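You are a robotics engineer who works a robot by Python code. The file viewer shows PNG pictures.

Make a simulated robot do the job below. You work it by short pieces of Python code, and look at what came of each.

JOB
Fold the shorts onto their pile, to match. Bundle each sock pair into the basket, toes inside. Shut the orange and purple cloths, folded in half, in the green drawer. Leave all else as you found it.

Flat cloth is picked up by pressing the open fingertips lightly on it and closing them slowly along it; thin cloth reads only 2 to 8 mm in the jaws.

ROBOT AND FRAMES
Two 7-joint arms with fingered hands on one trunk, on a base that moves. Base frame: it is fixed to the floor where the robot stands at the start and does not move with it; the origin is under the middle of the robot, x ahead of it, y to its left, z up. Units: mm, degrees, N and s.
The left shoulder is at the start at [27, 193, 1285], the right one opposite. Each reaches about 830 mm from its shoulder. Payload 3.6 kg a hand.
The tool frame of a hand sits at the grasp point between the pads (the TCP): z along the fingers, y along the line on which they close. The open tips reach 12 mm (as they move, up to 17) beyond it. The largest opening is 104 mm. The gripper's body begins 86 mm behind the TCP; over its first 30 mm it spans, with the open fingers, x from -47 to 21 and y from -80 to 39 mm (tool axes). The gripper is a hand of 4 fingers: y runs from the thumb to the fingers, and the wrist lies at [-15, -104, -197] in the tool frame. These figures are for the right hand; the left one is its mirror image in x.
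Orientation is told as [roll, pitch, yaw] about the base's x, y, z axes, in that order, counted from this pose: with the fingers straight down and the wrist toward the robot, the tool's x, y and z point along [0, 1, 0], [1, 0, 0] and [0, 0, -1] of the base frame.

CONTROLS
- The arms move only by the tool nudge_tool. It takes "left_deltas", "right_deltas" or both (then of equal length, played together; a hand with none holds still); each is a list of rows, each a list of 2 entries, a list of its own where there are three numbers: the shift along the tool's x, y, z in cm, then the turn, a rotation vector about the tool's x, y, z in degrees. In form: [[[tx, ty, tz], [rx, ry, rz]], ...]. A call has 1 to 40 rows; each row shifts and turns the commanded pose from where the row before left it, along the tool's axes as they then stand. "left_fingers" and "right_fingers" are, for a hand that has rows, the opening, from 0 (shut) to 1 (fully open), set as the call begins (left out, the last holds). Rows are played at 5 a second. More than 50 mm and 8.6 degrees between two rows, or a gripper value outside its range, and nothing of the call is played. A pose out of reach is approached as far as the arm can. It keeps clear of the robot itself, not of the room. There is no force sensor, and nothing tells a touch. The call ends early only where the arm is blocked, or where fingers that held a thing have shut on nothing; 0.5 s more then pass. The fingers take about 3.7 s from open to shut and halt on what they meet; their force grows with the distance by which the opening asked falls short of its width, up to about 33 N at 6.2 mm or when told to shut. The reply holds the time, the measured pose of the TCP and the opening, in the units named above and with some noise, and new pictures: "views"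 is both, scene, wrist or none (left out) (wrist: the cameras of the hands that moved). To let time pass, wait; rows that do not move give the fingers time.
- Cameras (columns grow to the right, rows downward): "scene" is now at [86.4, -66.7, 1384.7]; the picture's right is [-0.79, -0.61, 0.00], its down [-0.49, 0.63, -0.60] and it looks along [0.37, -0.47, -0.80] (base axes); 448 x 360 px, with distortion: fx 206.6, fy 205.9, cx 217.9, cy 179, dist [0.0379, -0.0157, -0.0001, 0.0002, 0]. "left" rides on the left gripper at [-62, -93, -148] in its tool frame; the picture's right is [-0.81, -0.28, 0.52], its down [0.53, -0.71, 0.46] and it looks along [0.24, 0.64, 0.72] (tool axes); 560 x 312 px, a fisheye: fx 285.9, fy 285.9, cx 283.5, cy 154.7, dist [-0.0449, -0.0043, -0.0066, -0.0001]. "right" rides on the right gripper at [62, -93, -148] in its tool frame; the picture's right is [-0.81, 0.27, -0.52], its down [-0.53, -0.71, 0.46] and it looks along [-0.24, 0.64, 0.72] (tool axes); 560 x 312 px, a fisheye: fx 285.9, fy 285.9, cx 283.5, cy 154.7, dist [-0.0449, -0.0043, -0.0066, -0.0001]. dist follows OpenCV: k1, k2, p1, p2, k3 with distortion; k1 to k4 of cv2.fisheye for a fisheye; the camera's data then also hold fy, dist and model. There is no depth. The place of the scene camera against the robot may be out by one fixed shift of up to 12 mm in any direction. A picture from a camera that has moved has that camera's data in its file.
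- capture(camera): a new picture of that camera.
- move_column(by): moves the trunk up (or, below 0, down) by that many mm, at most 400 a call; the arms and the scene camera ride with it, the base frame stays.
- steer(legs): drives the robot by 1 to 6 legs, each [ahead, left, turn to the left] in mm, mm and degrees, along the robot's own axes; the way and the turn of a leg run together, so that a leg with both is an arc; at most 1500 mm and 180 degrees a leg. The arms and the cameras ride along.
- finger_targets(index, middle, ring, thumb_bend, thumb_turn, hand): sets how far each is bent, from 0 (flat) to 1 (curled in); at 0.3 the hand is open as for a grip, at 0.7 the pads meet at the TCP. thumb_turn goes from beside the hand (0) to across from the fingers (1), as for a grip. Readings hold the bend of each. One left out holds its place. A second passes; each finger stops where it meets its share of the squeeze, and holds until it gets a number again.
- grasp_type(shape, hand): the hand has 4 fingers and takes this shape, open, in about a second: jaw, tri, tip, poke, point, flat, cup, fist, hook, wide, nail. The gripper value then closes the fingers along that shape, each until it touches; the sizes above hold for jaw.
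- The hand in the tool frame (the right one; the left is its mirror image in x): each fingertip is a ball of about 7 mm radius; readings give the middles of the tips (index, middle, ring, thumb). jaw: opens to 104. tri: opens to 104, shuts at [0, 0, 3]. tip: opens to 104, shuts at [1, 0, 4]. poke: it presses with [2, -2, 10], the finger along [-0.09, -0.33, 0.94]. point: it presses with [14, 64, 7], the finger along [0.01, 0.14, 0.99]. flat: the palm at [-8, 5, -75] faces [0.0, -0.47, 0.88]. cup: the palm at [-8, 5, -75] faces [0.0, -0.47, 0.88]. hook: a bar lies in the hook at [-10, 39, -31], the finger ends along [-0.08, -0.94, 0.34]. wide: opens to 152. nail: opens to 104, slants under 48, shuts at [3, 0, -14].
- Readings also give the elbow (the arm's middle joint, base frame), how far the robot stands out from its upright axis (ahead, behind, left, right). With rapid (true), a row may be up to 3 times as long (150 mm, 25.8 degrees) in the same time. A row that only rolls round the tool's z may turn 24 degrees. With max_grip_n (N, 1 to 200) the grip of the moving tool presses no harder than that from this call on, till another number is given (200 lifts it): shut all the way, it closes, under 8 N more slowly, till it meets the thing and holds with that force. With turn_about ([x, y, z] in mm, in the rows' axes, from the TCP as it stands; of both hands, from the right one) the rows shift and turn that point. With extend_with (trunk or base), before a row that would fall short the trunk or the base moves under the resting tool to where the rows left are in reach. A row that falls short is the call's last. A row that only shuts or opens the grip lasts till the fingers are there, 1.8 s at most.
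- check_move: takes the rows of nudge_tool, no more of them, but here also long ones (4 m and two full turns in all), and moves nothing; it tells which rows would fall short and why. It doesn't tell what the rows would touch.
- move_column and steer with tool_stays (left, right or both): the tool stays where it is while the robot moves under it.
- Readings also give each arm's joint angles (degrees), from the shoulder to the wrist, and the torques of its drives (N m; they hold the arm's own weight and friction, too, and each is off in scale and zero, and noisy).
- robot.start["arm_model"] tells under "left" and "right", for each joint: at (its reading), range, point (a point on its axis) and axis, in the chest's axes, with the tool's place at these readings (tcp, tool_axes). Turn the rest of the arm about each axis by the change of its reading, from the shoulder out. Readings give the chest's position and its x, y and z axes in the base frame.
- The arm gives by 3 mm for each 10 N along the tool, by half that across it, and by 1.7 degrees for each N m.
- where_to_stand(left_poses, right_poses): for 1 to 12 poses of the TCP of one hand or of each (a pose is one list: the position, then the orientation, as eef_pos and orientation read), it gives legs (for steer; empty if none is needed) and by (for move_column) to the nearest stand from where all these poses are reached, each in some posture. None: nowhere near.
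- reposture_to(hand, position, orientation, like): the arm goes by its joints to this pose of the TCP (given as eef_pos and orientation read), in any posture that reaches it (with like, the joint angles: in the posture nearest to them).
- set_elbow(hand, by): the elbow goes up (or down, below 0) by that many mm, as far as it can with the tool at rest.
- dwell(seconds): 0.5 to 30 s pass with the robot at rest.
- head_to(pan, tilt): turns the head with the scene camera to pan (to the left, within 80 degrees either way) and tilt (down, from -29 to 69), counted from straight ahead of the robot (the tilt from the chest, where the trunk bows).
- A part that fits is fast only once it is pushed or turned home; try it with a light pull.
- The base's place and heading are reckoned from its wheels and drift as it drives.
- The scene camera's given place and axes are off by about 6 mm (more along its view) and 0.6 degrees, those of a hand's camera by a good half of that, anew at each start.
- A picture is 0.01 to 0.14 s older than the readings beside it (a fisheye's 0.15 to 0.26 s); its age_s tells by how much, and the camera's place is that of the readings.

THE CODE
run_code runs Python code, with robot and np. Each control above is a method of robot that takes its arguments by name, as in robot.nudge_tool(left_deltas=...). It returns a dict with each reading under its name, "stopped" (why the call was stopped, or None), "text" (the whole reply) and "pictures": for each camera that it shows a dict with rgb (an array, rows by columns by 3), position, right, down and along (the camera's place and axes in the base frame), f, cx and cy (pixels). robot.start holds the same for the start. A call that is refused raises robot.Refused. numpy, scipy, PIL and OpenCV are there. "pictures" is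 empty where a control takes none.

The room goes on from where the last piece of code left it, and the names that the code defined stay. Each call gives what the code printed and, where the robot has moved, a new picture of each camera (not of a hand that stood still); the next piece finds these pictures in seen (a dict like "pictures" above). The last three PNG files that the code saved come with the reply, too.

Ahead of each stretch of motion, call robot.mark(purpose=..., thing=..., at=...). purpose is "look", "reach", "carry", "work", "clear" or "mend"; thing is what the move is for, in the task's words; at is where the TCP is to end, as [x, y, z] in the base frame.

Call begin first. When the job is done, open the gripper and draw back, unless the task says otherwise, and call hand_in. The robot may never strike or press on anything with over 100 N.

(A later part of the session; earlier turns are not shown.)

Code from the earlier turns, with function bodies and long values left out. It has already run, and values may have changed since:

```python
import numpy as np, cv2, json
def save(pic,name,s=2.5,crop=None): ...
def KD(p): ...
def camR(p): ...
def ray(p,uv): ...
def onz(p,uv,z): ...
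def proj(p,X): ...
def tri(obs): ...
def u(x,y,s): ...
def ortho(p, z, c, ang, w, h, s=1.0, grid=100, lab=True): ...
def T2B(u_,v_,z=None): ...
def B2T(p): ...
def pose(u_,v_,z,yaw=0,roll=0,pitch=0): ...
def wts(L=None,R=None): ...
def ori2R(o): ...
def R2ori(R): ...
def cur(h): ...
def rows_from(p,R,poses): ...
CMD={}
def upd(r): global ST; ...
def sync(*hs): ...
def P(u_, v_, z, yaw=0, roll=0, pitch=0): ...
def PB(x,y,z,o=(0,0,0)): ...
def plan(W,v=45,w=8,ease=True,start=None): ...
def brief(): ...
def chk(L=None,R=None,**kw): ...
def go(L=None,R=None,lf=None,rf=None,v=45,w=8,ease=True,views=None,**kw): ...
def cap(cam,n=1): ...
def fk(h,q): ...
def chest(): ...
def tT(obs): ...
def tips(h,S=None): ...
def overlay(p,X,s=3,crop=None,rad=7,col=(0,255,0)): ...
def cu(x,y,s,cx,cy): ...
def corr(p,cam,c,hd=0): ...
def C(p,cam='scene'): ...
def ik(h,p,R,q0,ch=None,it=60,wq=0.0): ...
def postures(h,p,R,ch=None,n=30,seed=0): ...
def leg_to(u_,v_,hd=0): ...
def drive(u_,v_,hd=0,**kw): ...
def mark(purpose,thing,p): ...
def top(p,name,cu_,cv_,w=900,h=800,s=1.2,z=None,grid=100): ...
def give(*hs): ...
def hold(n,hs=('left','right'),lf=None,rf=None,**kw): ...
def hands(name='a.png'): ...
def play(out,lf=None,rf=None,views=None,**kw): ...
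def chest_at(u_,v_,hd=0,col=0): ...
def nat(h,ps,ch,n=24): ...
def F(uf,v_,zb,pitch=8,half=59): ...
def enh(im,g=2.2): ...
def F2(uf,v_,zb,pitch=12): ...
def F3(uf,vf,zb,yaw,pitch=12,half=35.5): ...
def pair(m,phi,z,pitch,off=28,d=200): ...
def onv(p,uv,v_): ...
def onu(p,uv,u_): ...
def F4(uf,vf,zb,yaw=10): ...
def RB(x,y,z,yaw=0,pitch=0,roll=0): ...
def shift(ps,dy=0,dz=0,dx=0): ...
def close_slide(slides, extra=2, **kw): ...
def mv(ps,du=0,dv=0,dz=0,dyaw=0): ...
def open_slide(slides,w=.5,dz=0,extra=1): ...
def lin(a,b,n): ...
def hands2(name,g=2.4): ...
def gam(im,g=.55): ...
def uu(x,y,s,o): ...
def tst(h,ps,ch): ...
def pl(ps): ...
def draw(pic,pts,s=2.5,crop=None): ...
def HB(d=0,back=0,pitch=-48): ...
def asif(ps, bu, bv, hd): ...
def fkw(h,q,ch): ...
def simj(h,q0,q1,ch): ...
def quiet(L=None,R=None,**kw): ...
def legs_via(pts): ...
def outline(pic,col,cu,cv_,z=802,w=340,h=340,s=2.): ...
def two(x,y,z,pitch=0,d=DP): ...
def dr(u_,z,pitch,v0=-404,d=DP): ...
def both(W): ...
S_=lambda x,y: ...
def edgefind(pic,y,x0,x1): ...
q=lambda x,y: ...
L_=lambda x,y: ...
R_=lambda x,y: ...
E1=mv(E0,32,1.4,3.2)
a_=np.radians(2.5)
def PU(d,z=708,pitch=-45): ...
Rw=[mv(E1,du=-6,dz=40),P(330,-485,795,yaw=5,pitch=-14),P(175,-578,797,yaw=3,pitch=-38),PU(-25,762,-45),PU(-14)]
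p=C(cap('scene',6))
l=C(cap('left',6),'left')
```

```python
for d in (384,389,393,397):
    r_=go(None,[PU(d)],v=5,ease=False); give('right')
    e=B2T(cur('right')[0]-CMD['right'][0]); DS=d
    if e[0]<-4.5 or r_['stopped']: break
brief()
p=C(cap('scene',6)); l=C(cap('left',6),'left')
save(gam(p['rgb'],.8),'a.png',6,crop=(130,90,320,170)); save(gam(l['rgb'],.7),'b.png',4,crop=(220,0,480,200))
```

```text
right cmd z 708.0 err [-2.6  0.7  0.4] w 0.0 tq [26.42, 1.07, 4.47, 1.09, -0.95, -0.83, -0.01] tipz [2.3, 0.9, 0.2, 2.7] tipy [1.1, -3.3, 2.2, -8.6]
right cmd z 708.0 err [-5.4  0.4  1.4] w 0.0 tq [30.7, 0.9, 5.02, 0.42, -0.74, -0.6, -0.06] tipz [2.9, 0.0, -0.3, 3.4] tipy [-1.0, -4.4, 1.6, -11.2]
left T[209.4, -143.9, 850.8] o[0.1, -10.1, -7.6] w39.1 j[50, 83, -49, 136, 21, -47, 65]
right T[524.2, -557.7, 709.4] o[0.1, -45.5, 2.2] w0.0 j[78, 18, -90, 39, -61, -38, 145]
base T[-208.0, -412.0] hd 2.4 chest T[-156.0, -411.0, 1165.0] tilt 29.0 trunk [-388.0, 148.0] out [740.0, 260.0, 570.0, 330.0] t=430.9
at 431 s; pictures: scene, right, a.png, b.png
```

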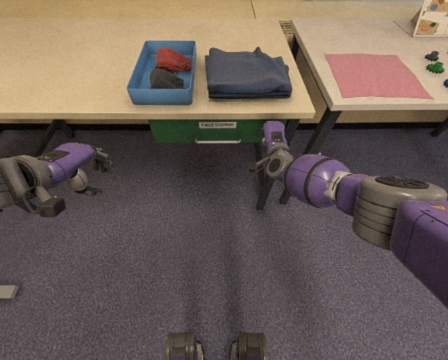

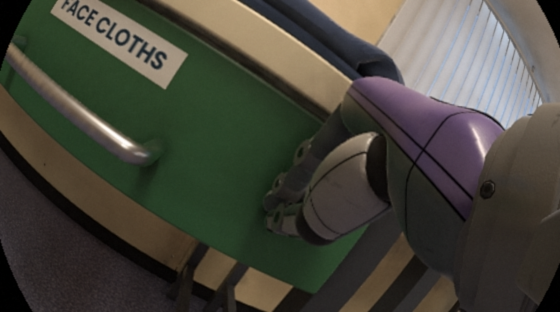

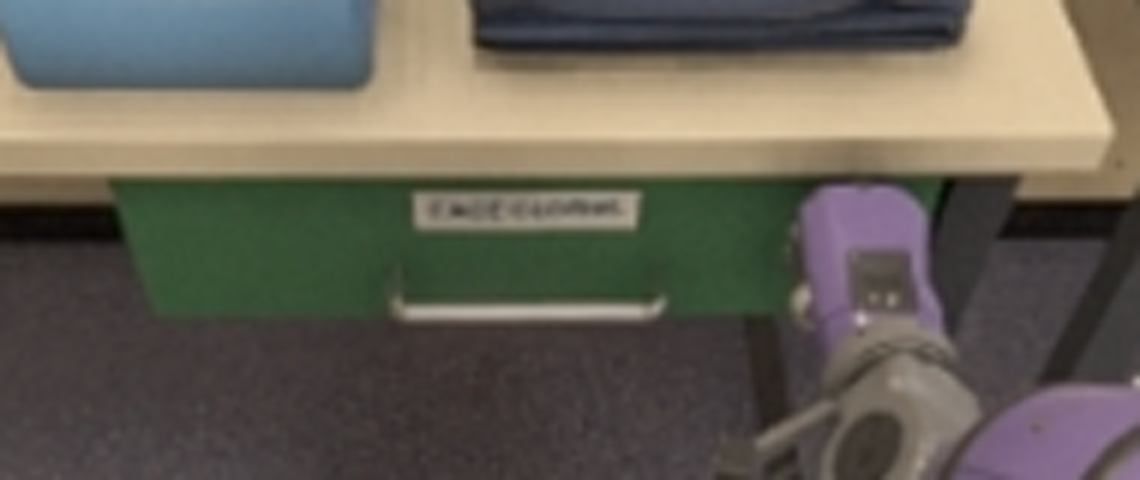

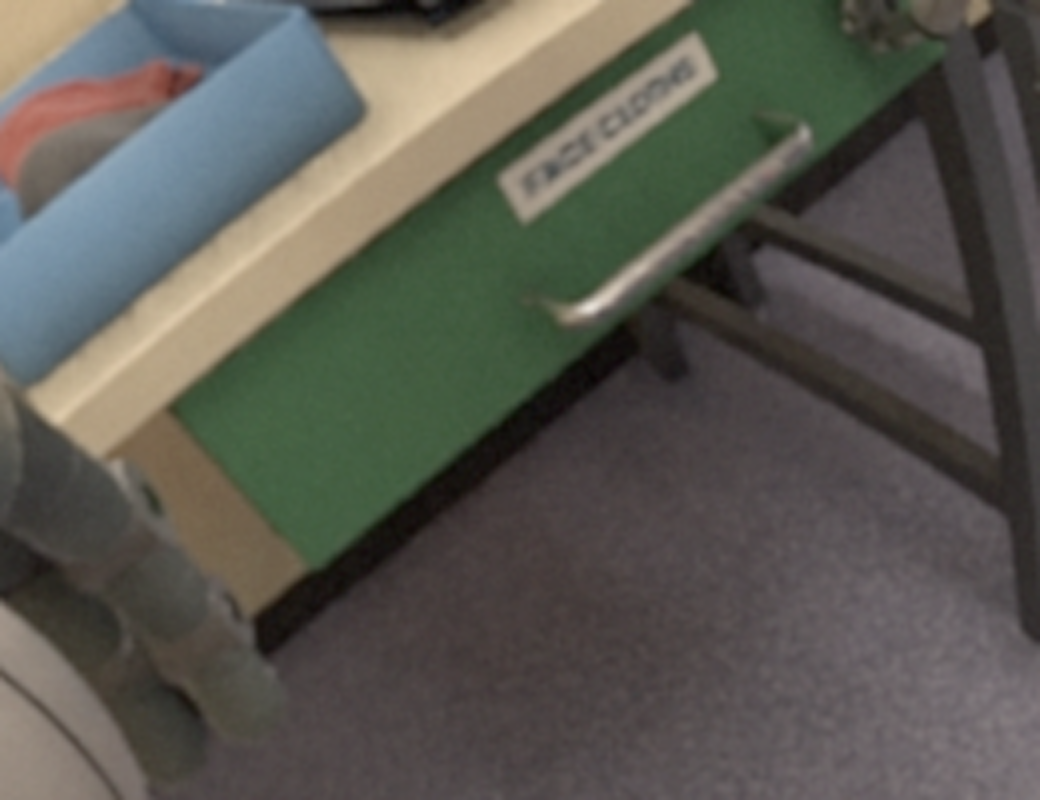

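```python
Rw=[PU(345,712),RB(470,-230,790,yaw=5,pitch=-30)]
Lw=[CMD['left'],CMD['left']]
if chk(Lw,Rw,v=[18,35]):
    mark('clear','green drawer',Rw[-1])
    go(None,Rw[:1],v=20,ease=False)
    go(Lw[:1],Rw[1:],lf=1,rf=1,v=22); brief()
    p=C(cap('scene',12)); PS10=p; save(gam(p['rgb'],.8),'a.png',5,crop=(105,25,335,170))
    l=C(cap('left',6),'left'); r=C(cap('right',6),'right')
    S_=lambda x,y:(p,u(x,y,1))
    save(gam(l['rgb'],.7),'b.png',4,crop=(220,0,480,200))
```

```text
11 rows: every row is in reach
left T[211.0, -143.7, 850.0] o[0.0, -10.0, -7.6] w96.7 j[50, 83, -49, 136, 21, -47, 65]
right T[271.2, -621.7, 790.0] o[0.0, -30.2, 7.4] w97.5 j[72, 69, -93, 124, -33, -54, 107]
base T[-208.0, -412.0] hd 2.4 chest T[-154.0, -411.0, 1165.0] tilt 29.1 trunk [-388.0, 148.0] out [540.0, 260.0, 570.0, 540.0] t=434.6
at 435 s; pictures: scene, right, left, a.png, b.png
```

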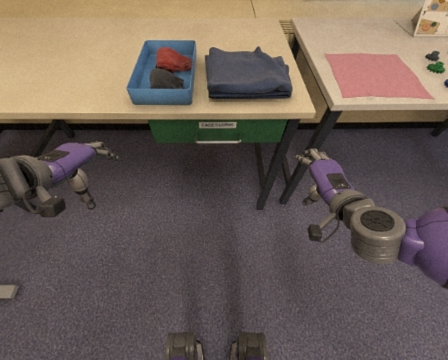

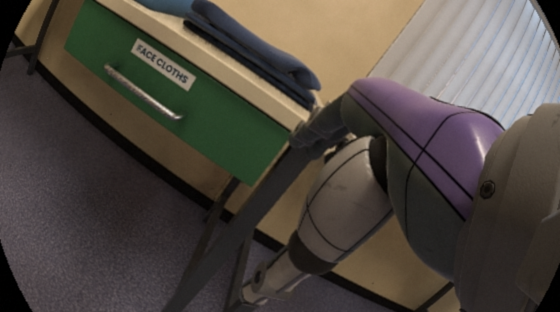

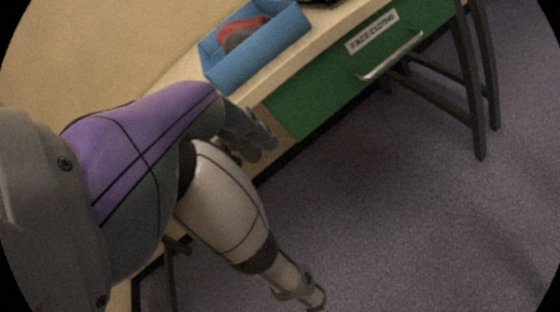

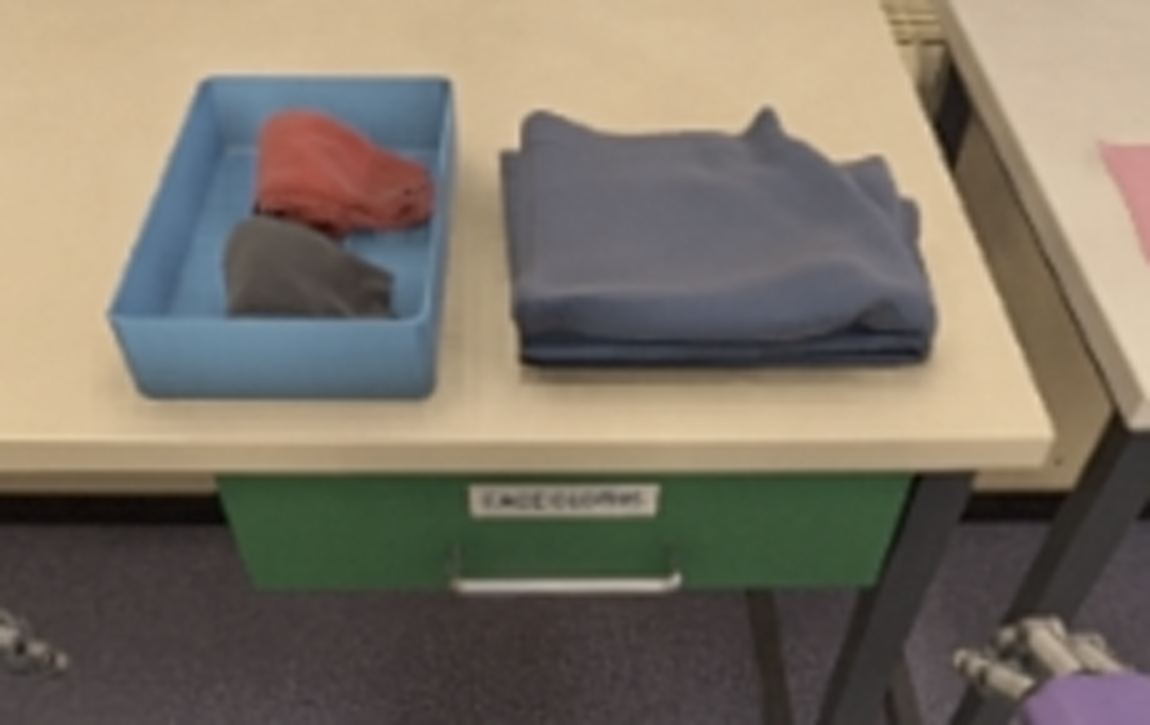

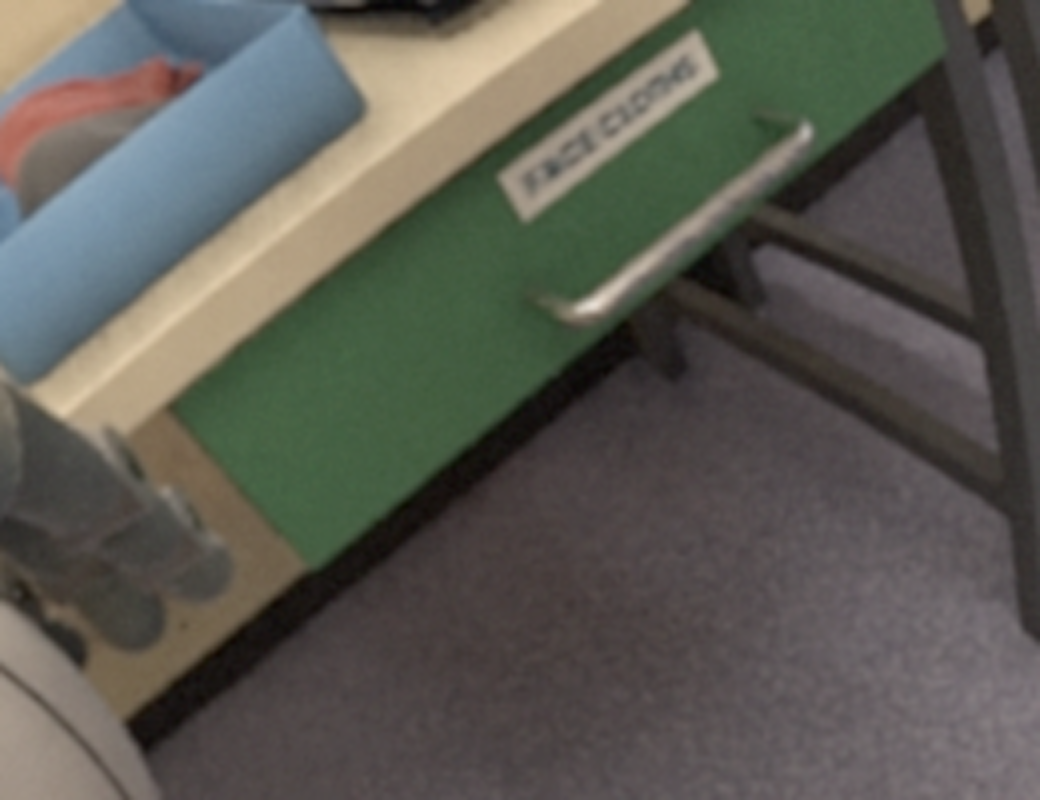

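```python
S_=lambda x,y:(p,uu(x,y,5,(105,25))); L_=lambda x,y:(l,uu(x,y,4,(220,0)))
print('front BL',tT([S_(255,590),L_(312,571),(r,(64.5,48))]))
print('label BL',tT([S_(472,517),L_(526,222),(r,(130.5,52))]),'label BR',tT([S_(658,516),L_(719,75),(r,(187,91))]))
for xy in [(60,420),(470,115)]: print('edge (left cam)',B2T(onz(*L_(*xy),800)).round(1))
for xy in [(250,440),(560,438),(1040,436)]: print('edge (scene)',B2T(onz(*S_(*xy),800)).round(1))
save(gam(r['rgb'],.7),'a.png',4,crop=(50,0,340,200))
```

```text
front BL ([519.4, -149.5, 651.5], [2.6, 1.3, 1.4])
label BL ([521.8, -324.1, 728.8], [2.8, 2.3, 1.8]) label BR ([525.9, -454.3, 730.0], [0.8, 1.3, 1.4])
edge (left cam) [[ 505.4 -116.5  800. ]]
edge (left cam) [[ 495.2 -320.5  800. ]]
edge (scene) [[ 508.6 -183.7  800. ]]
edge (scene) [[ 519.8 -384.3  800. ]]
edge (scene) [[ 532.4 -695.8  800. ]]
at 435 s; pictures: a.png
```

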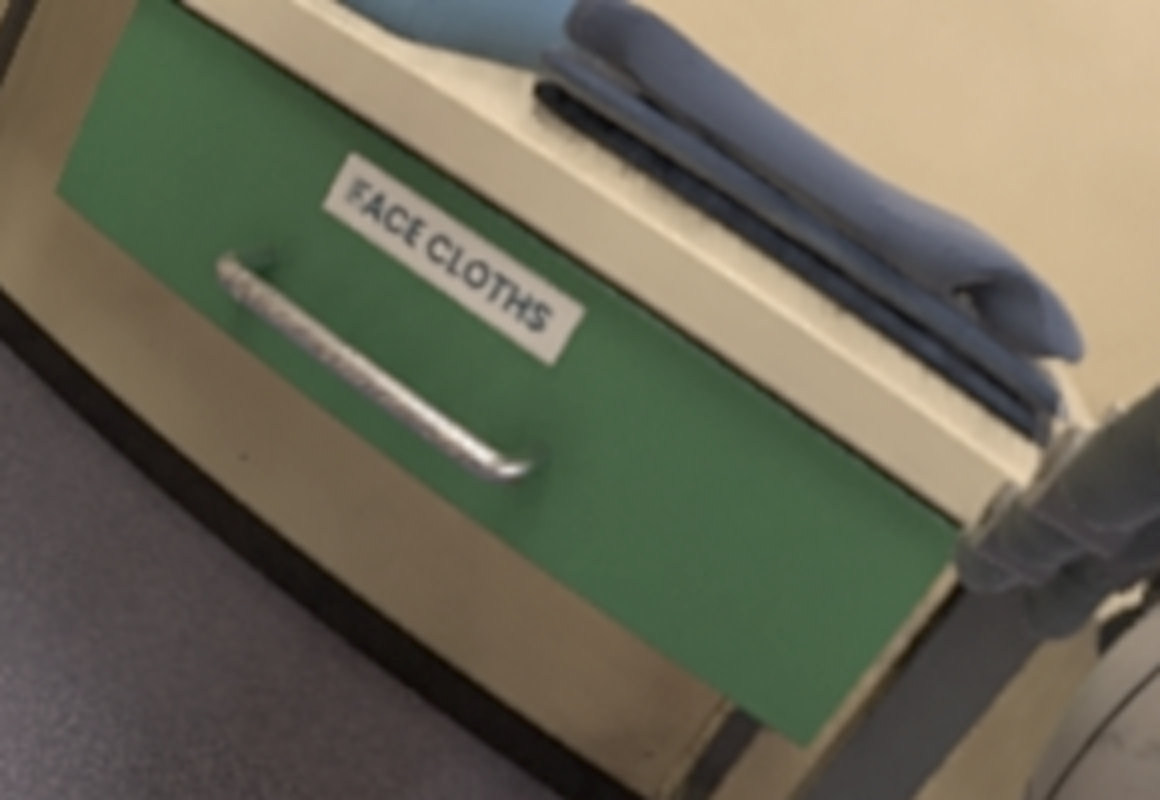

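Request:
hand_in()

```text
Handed in.
```

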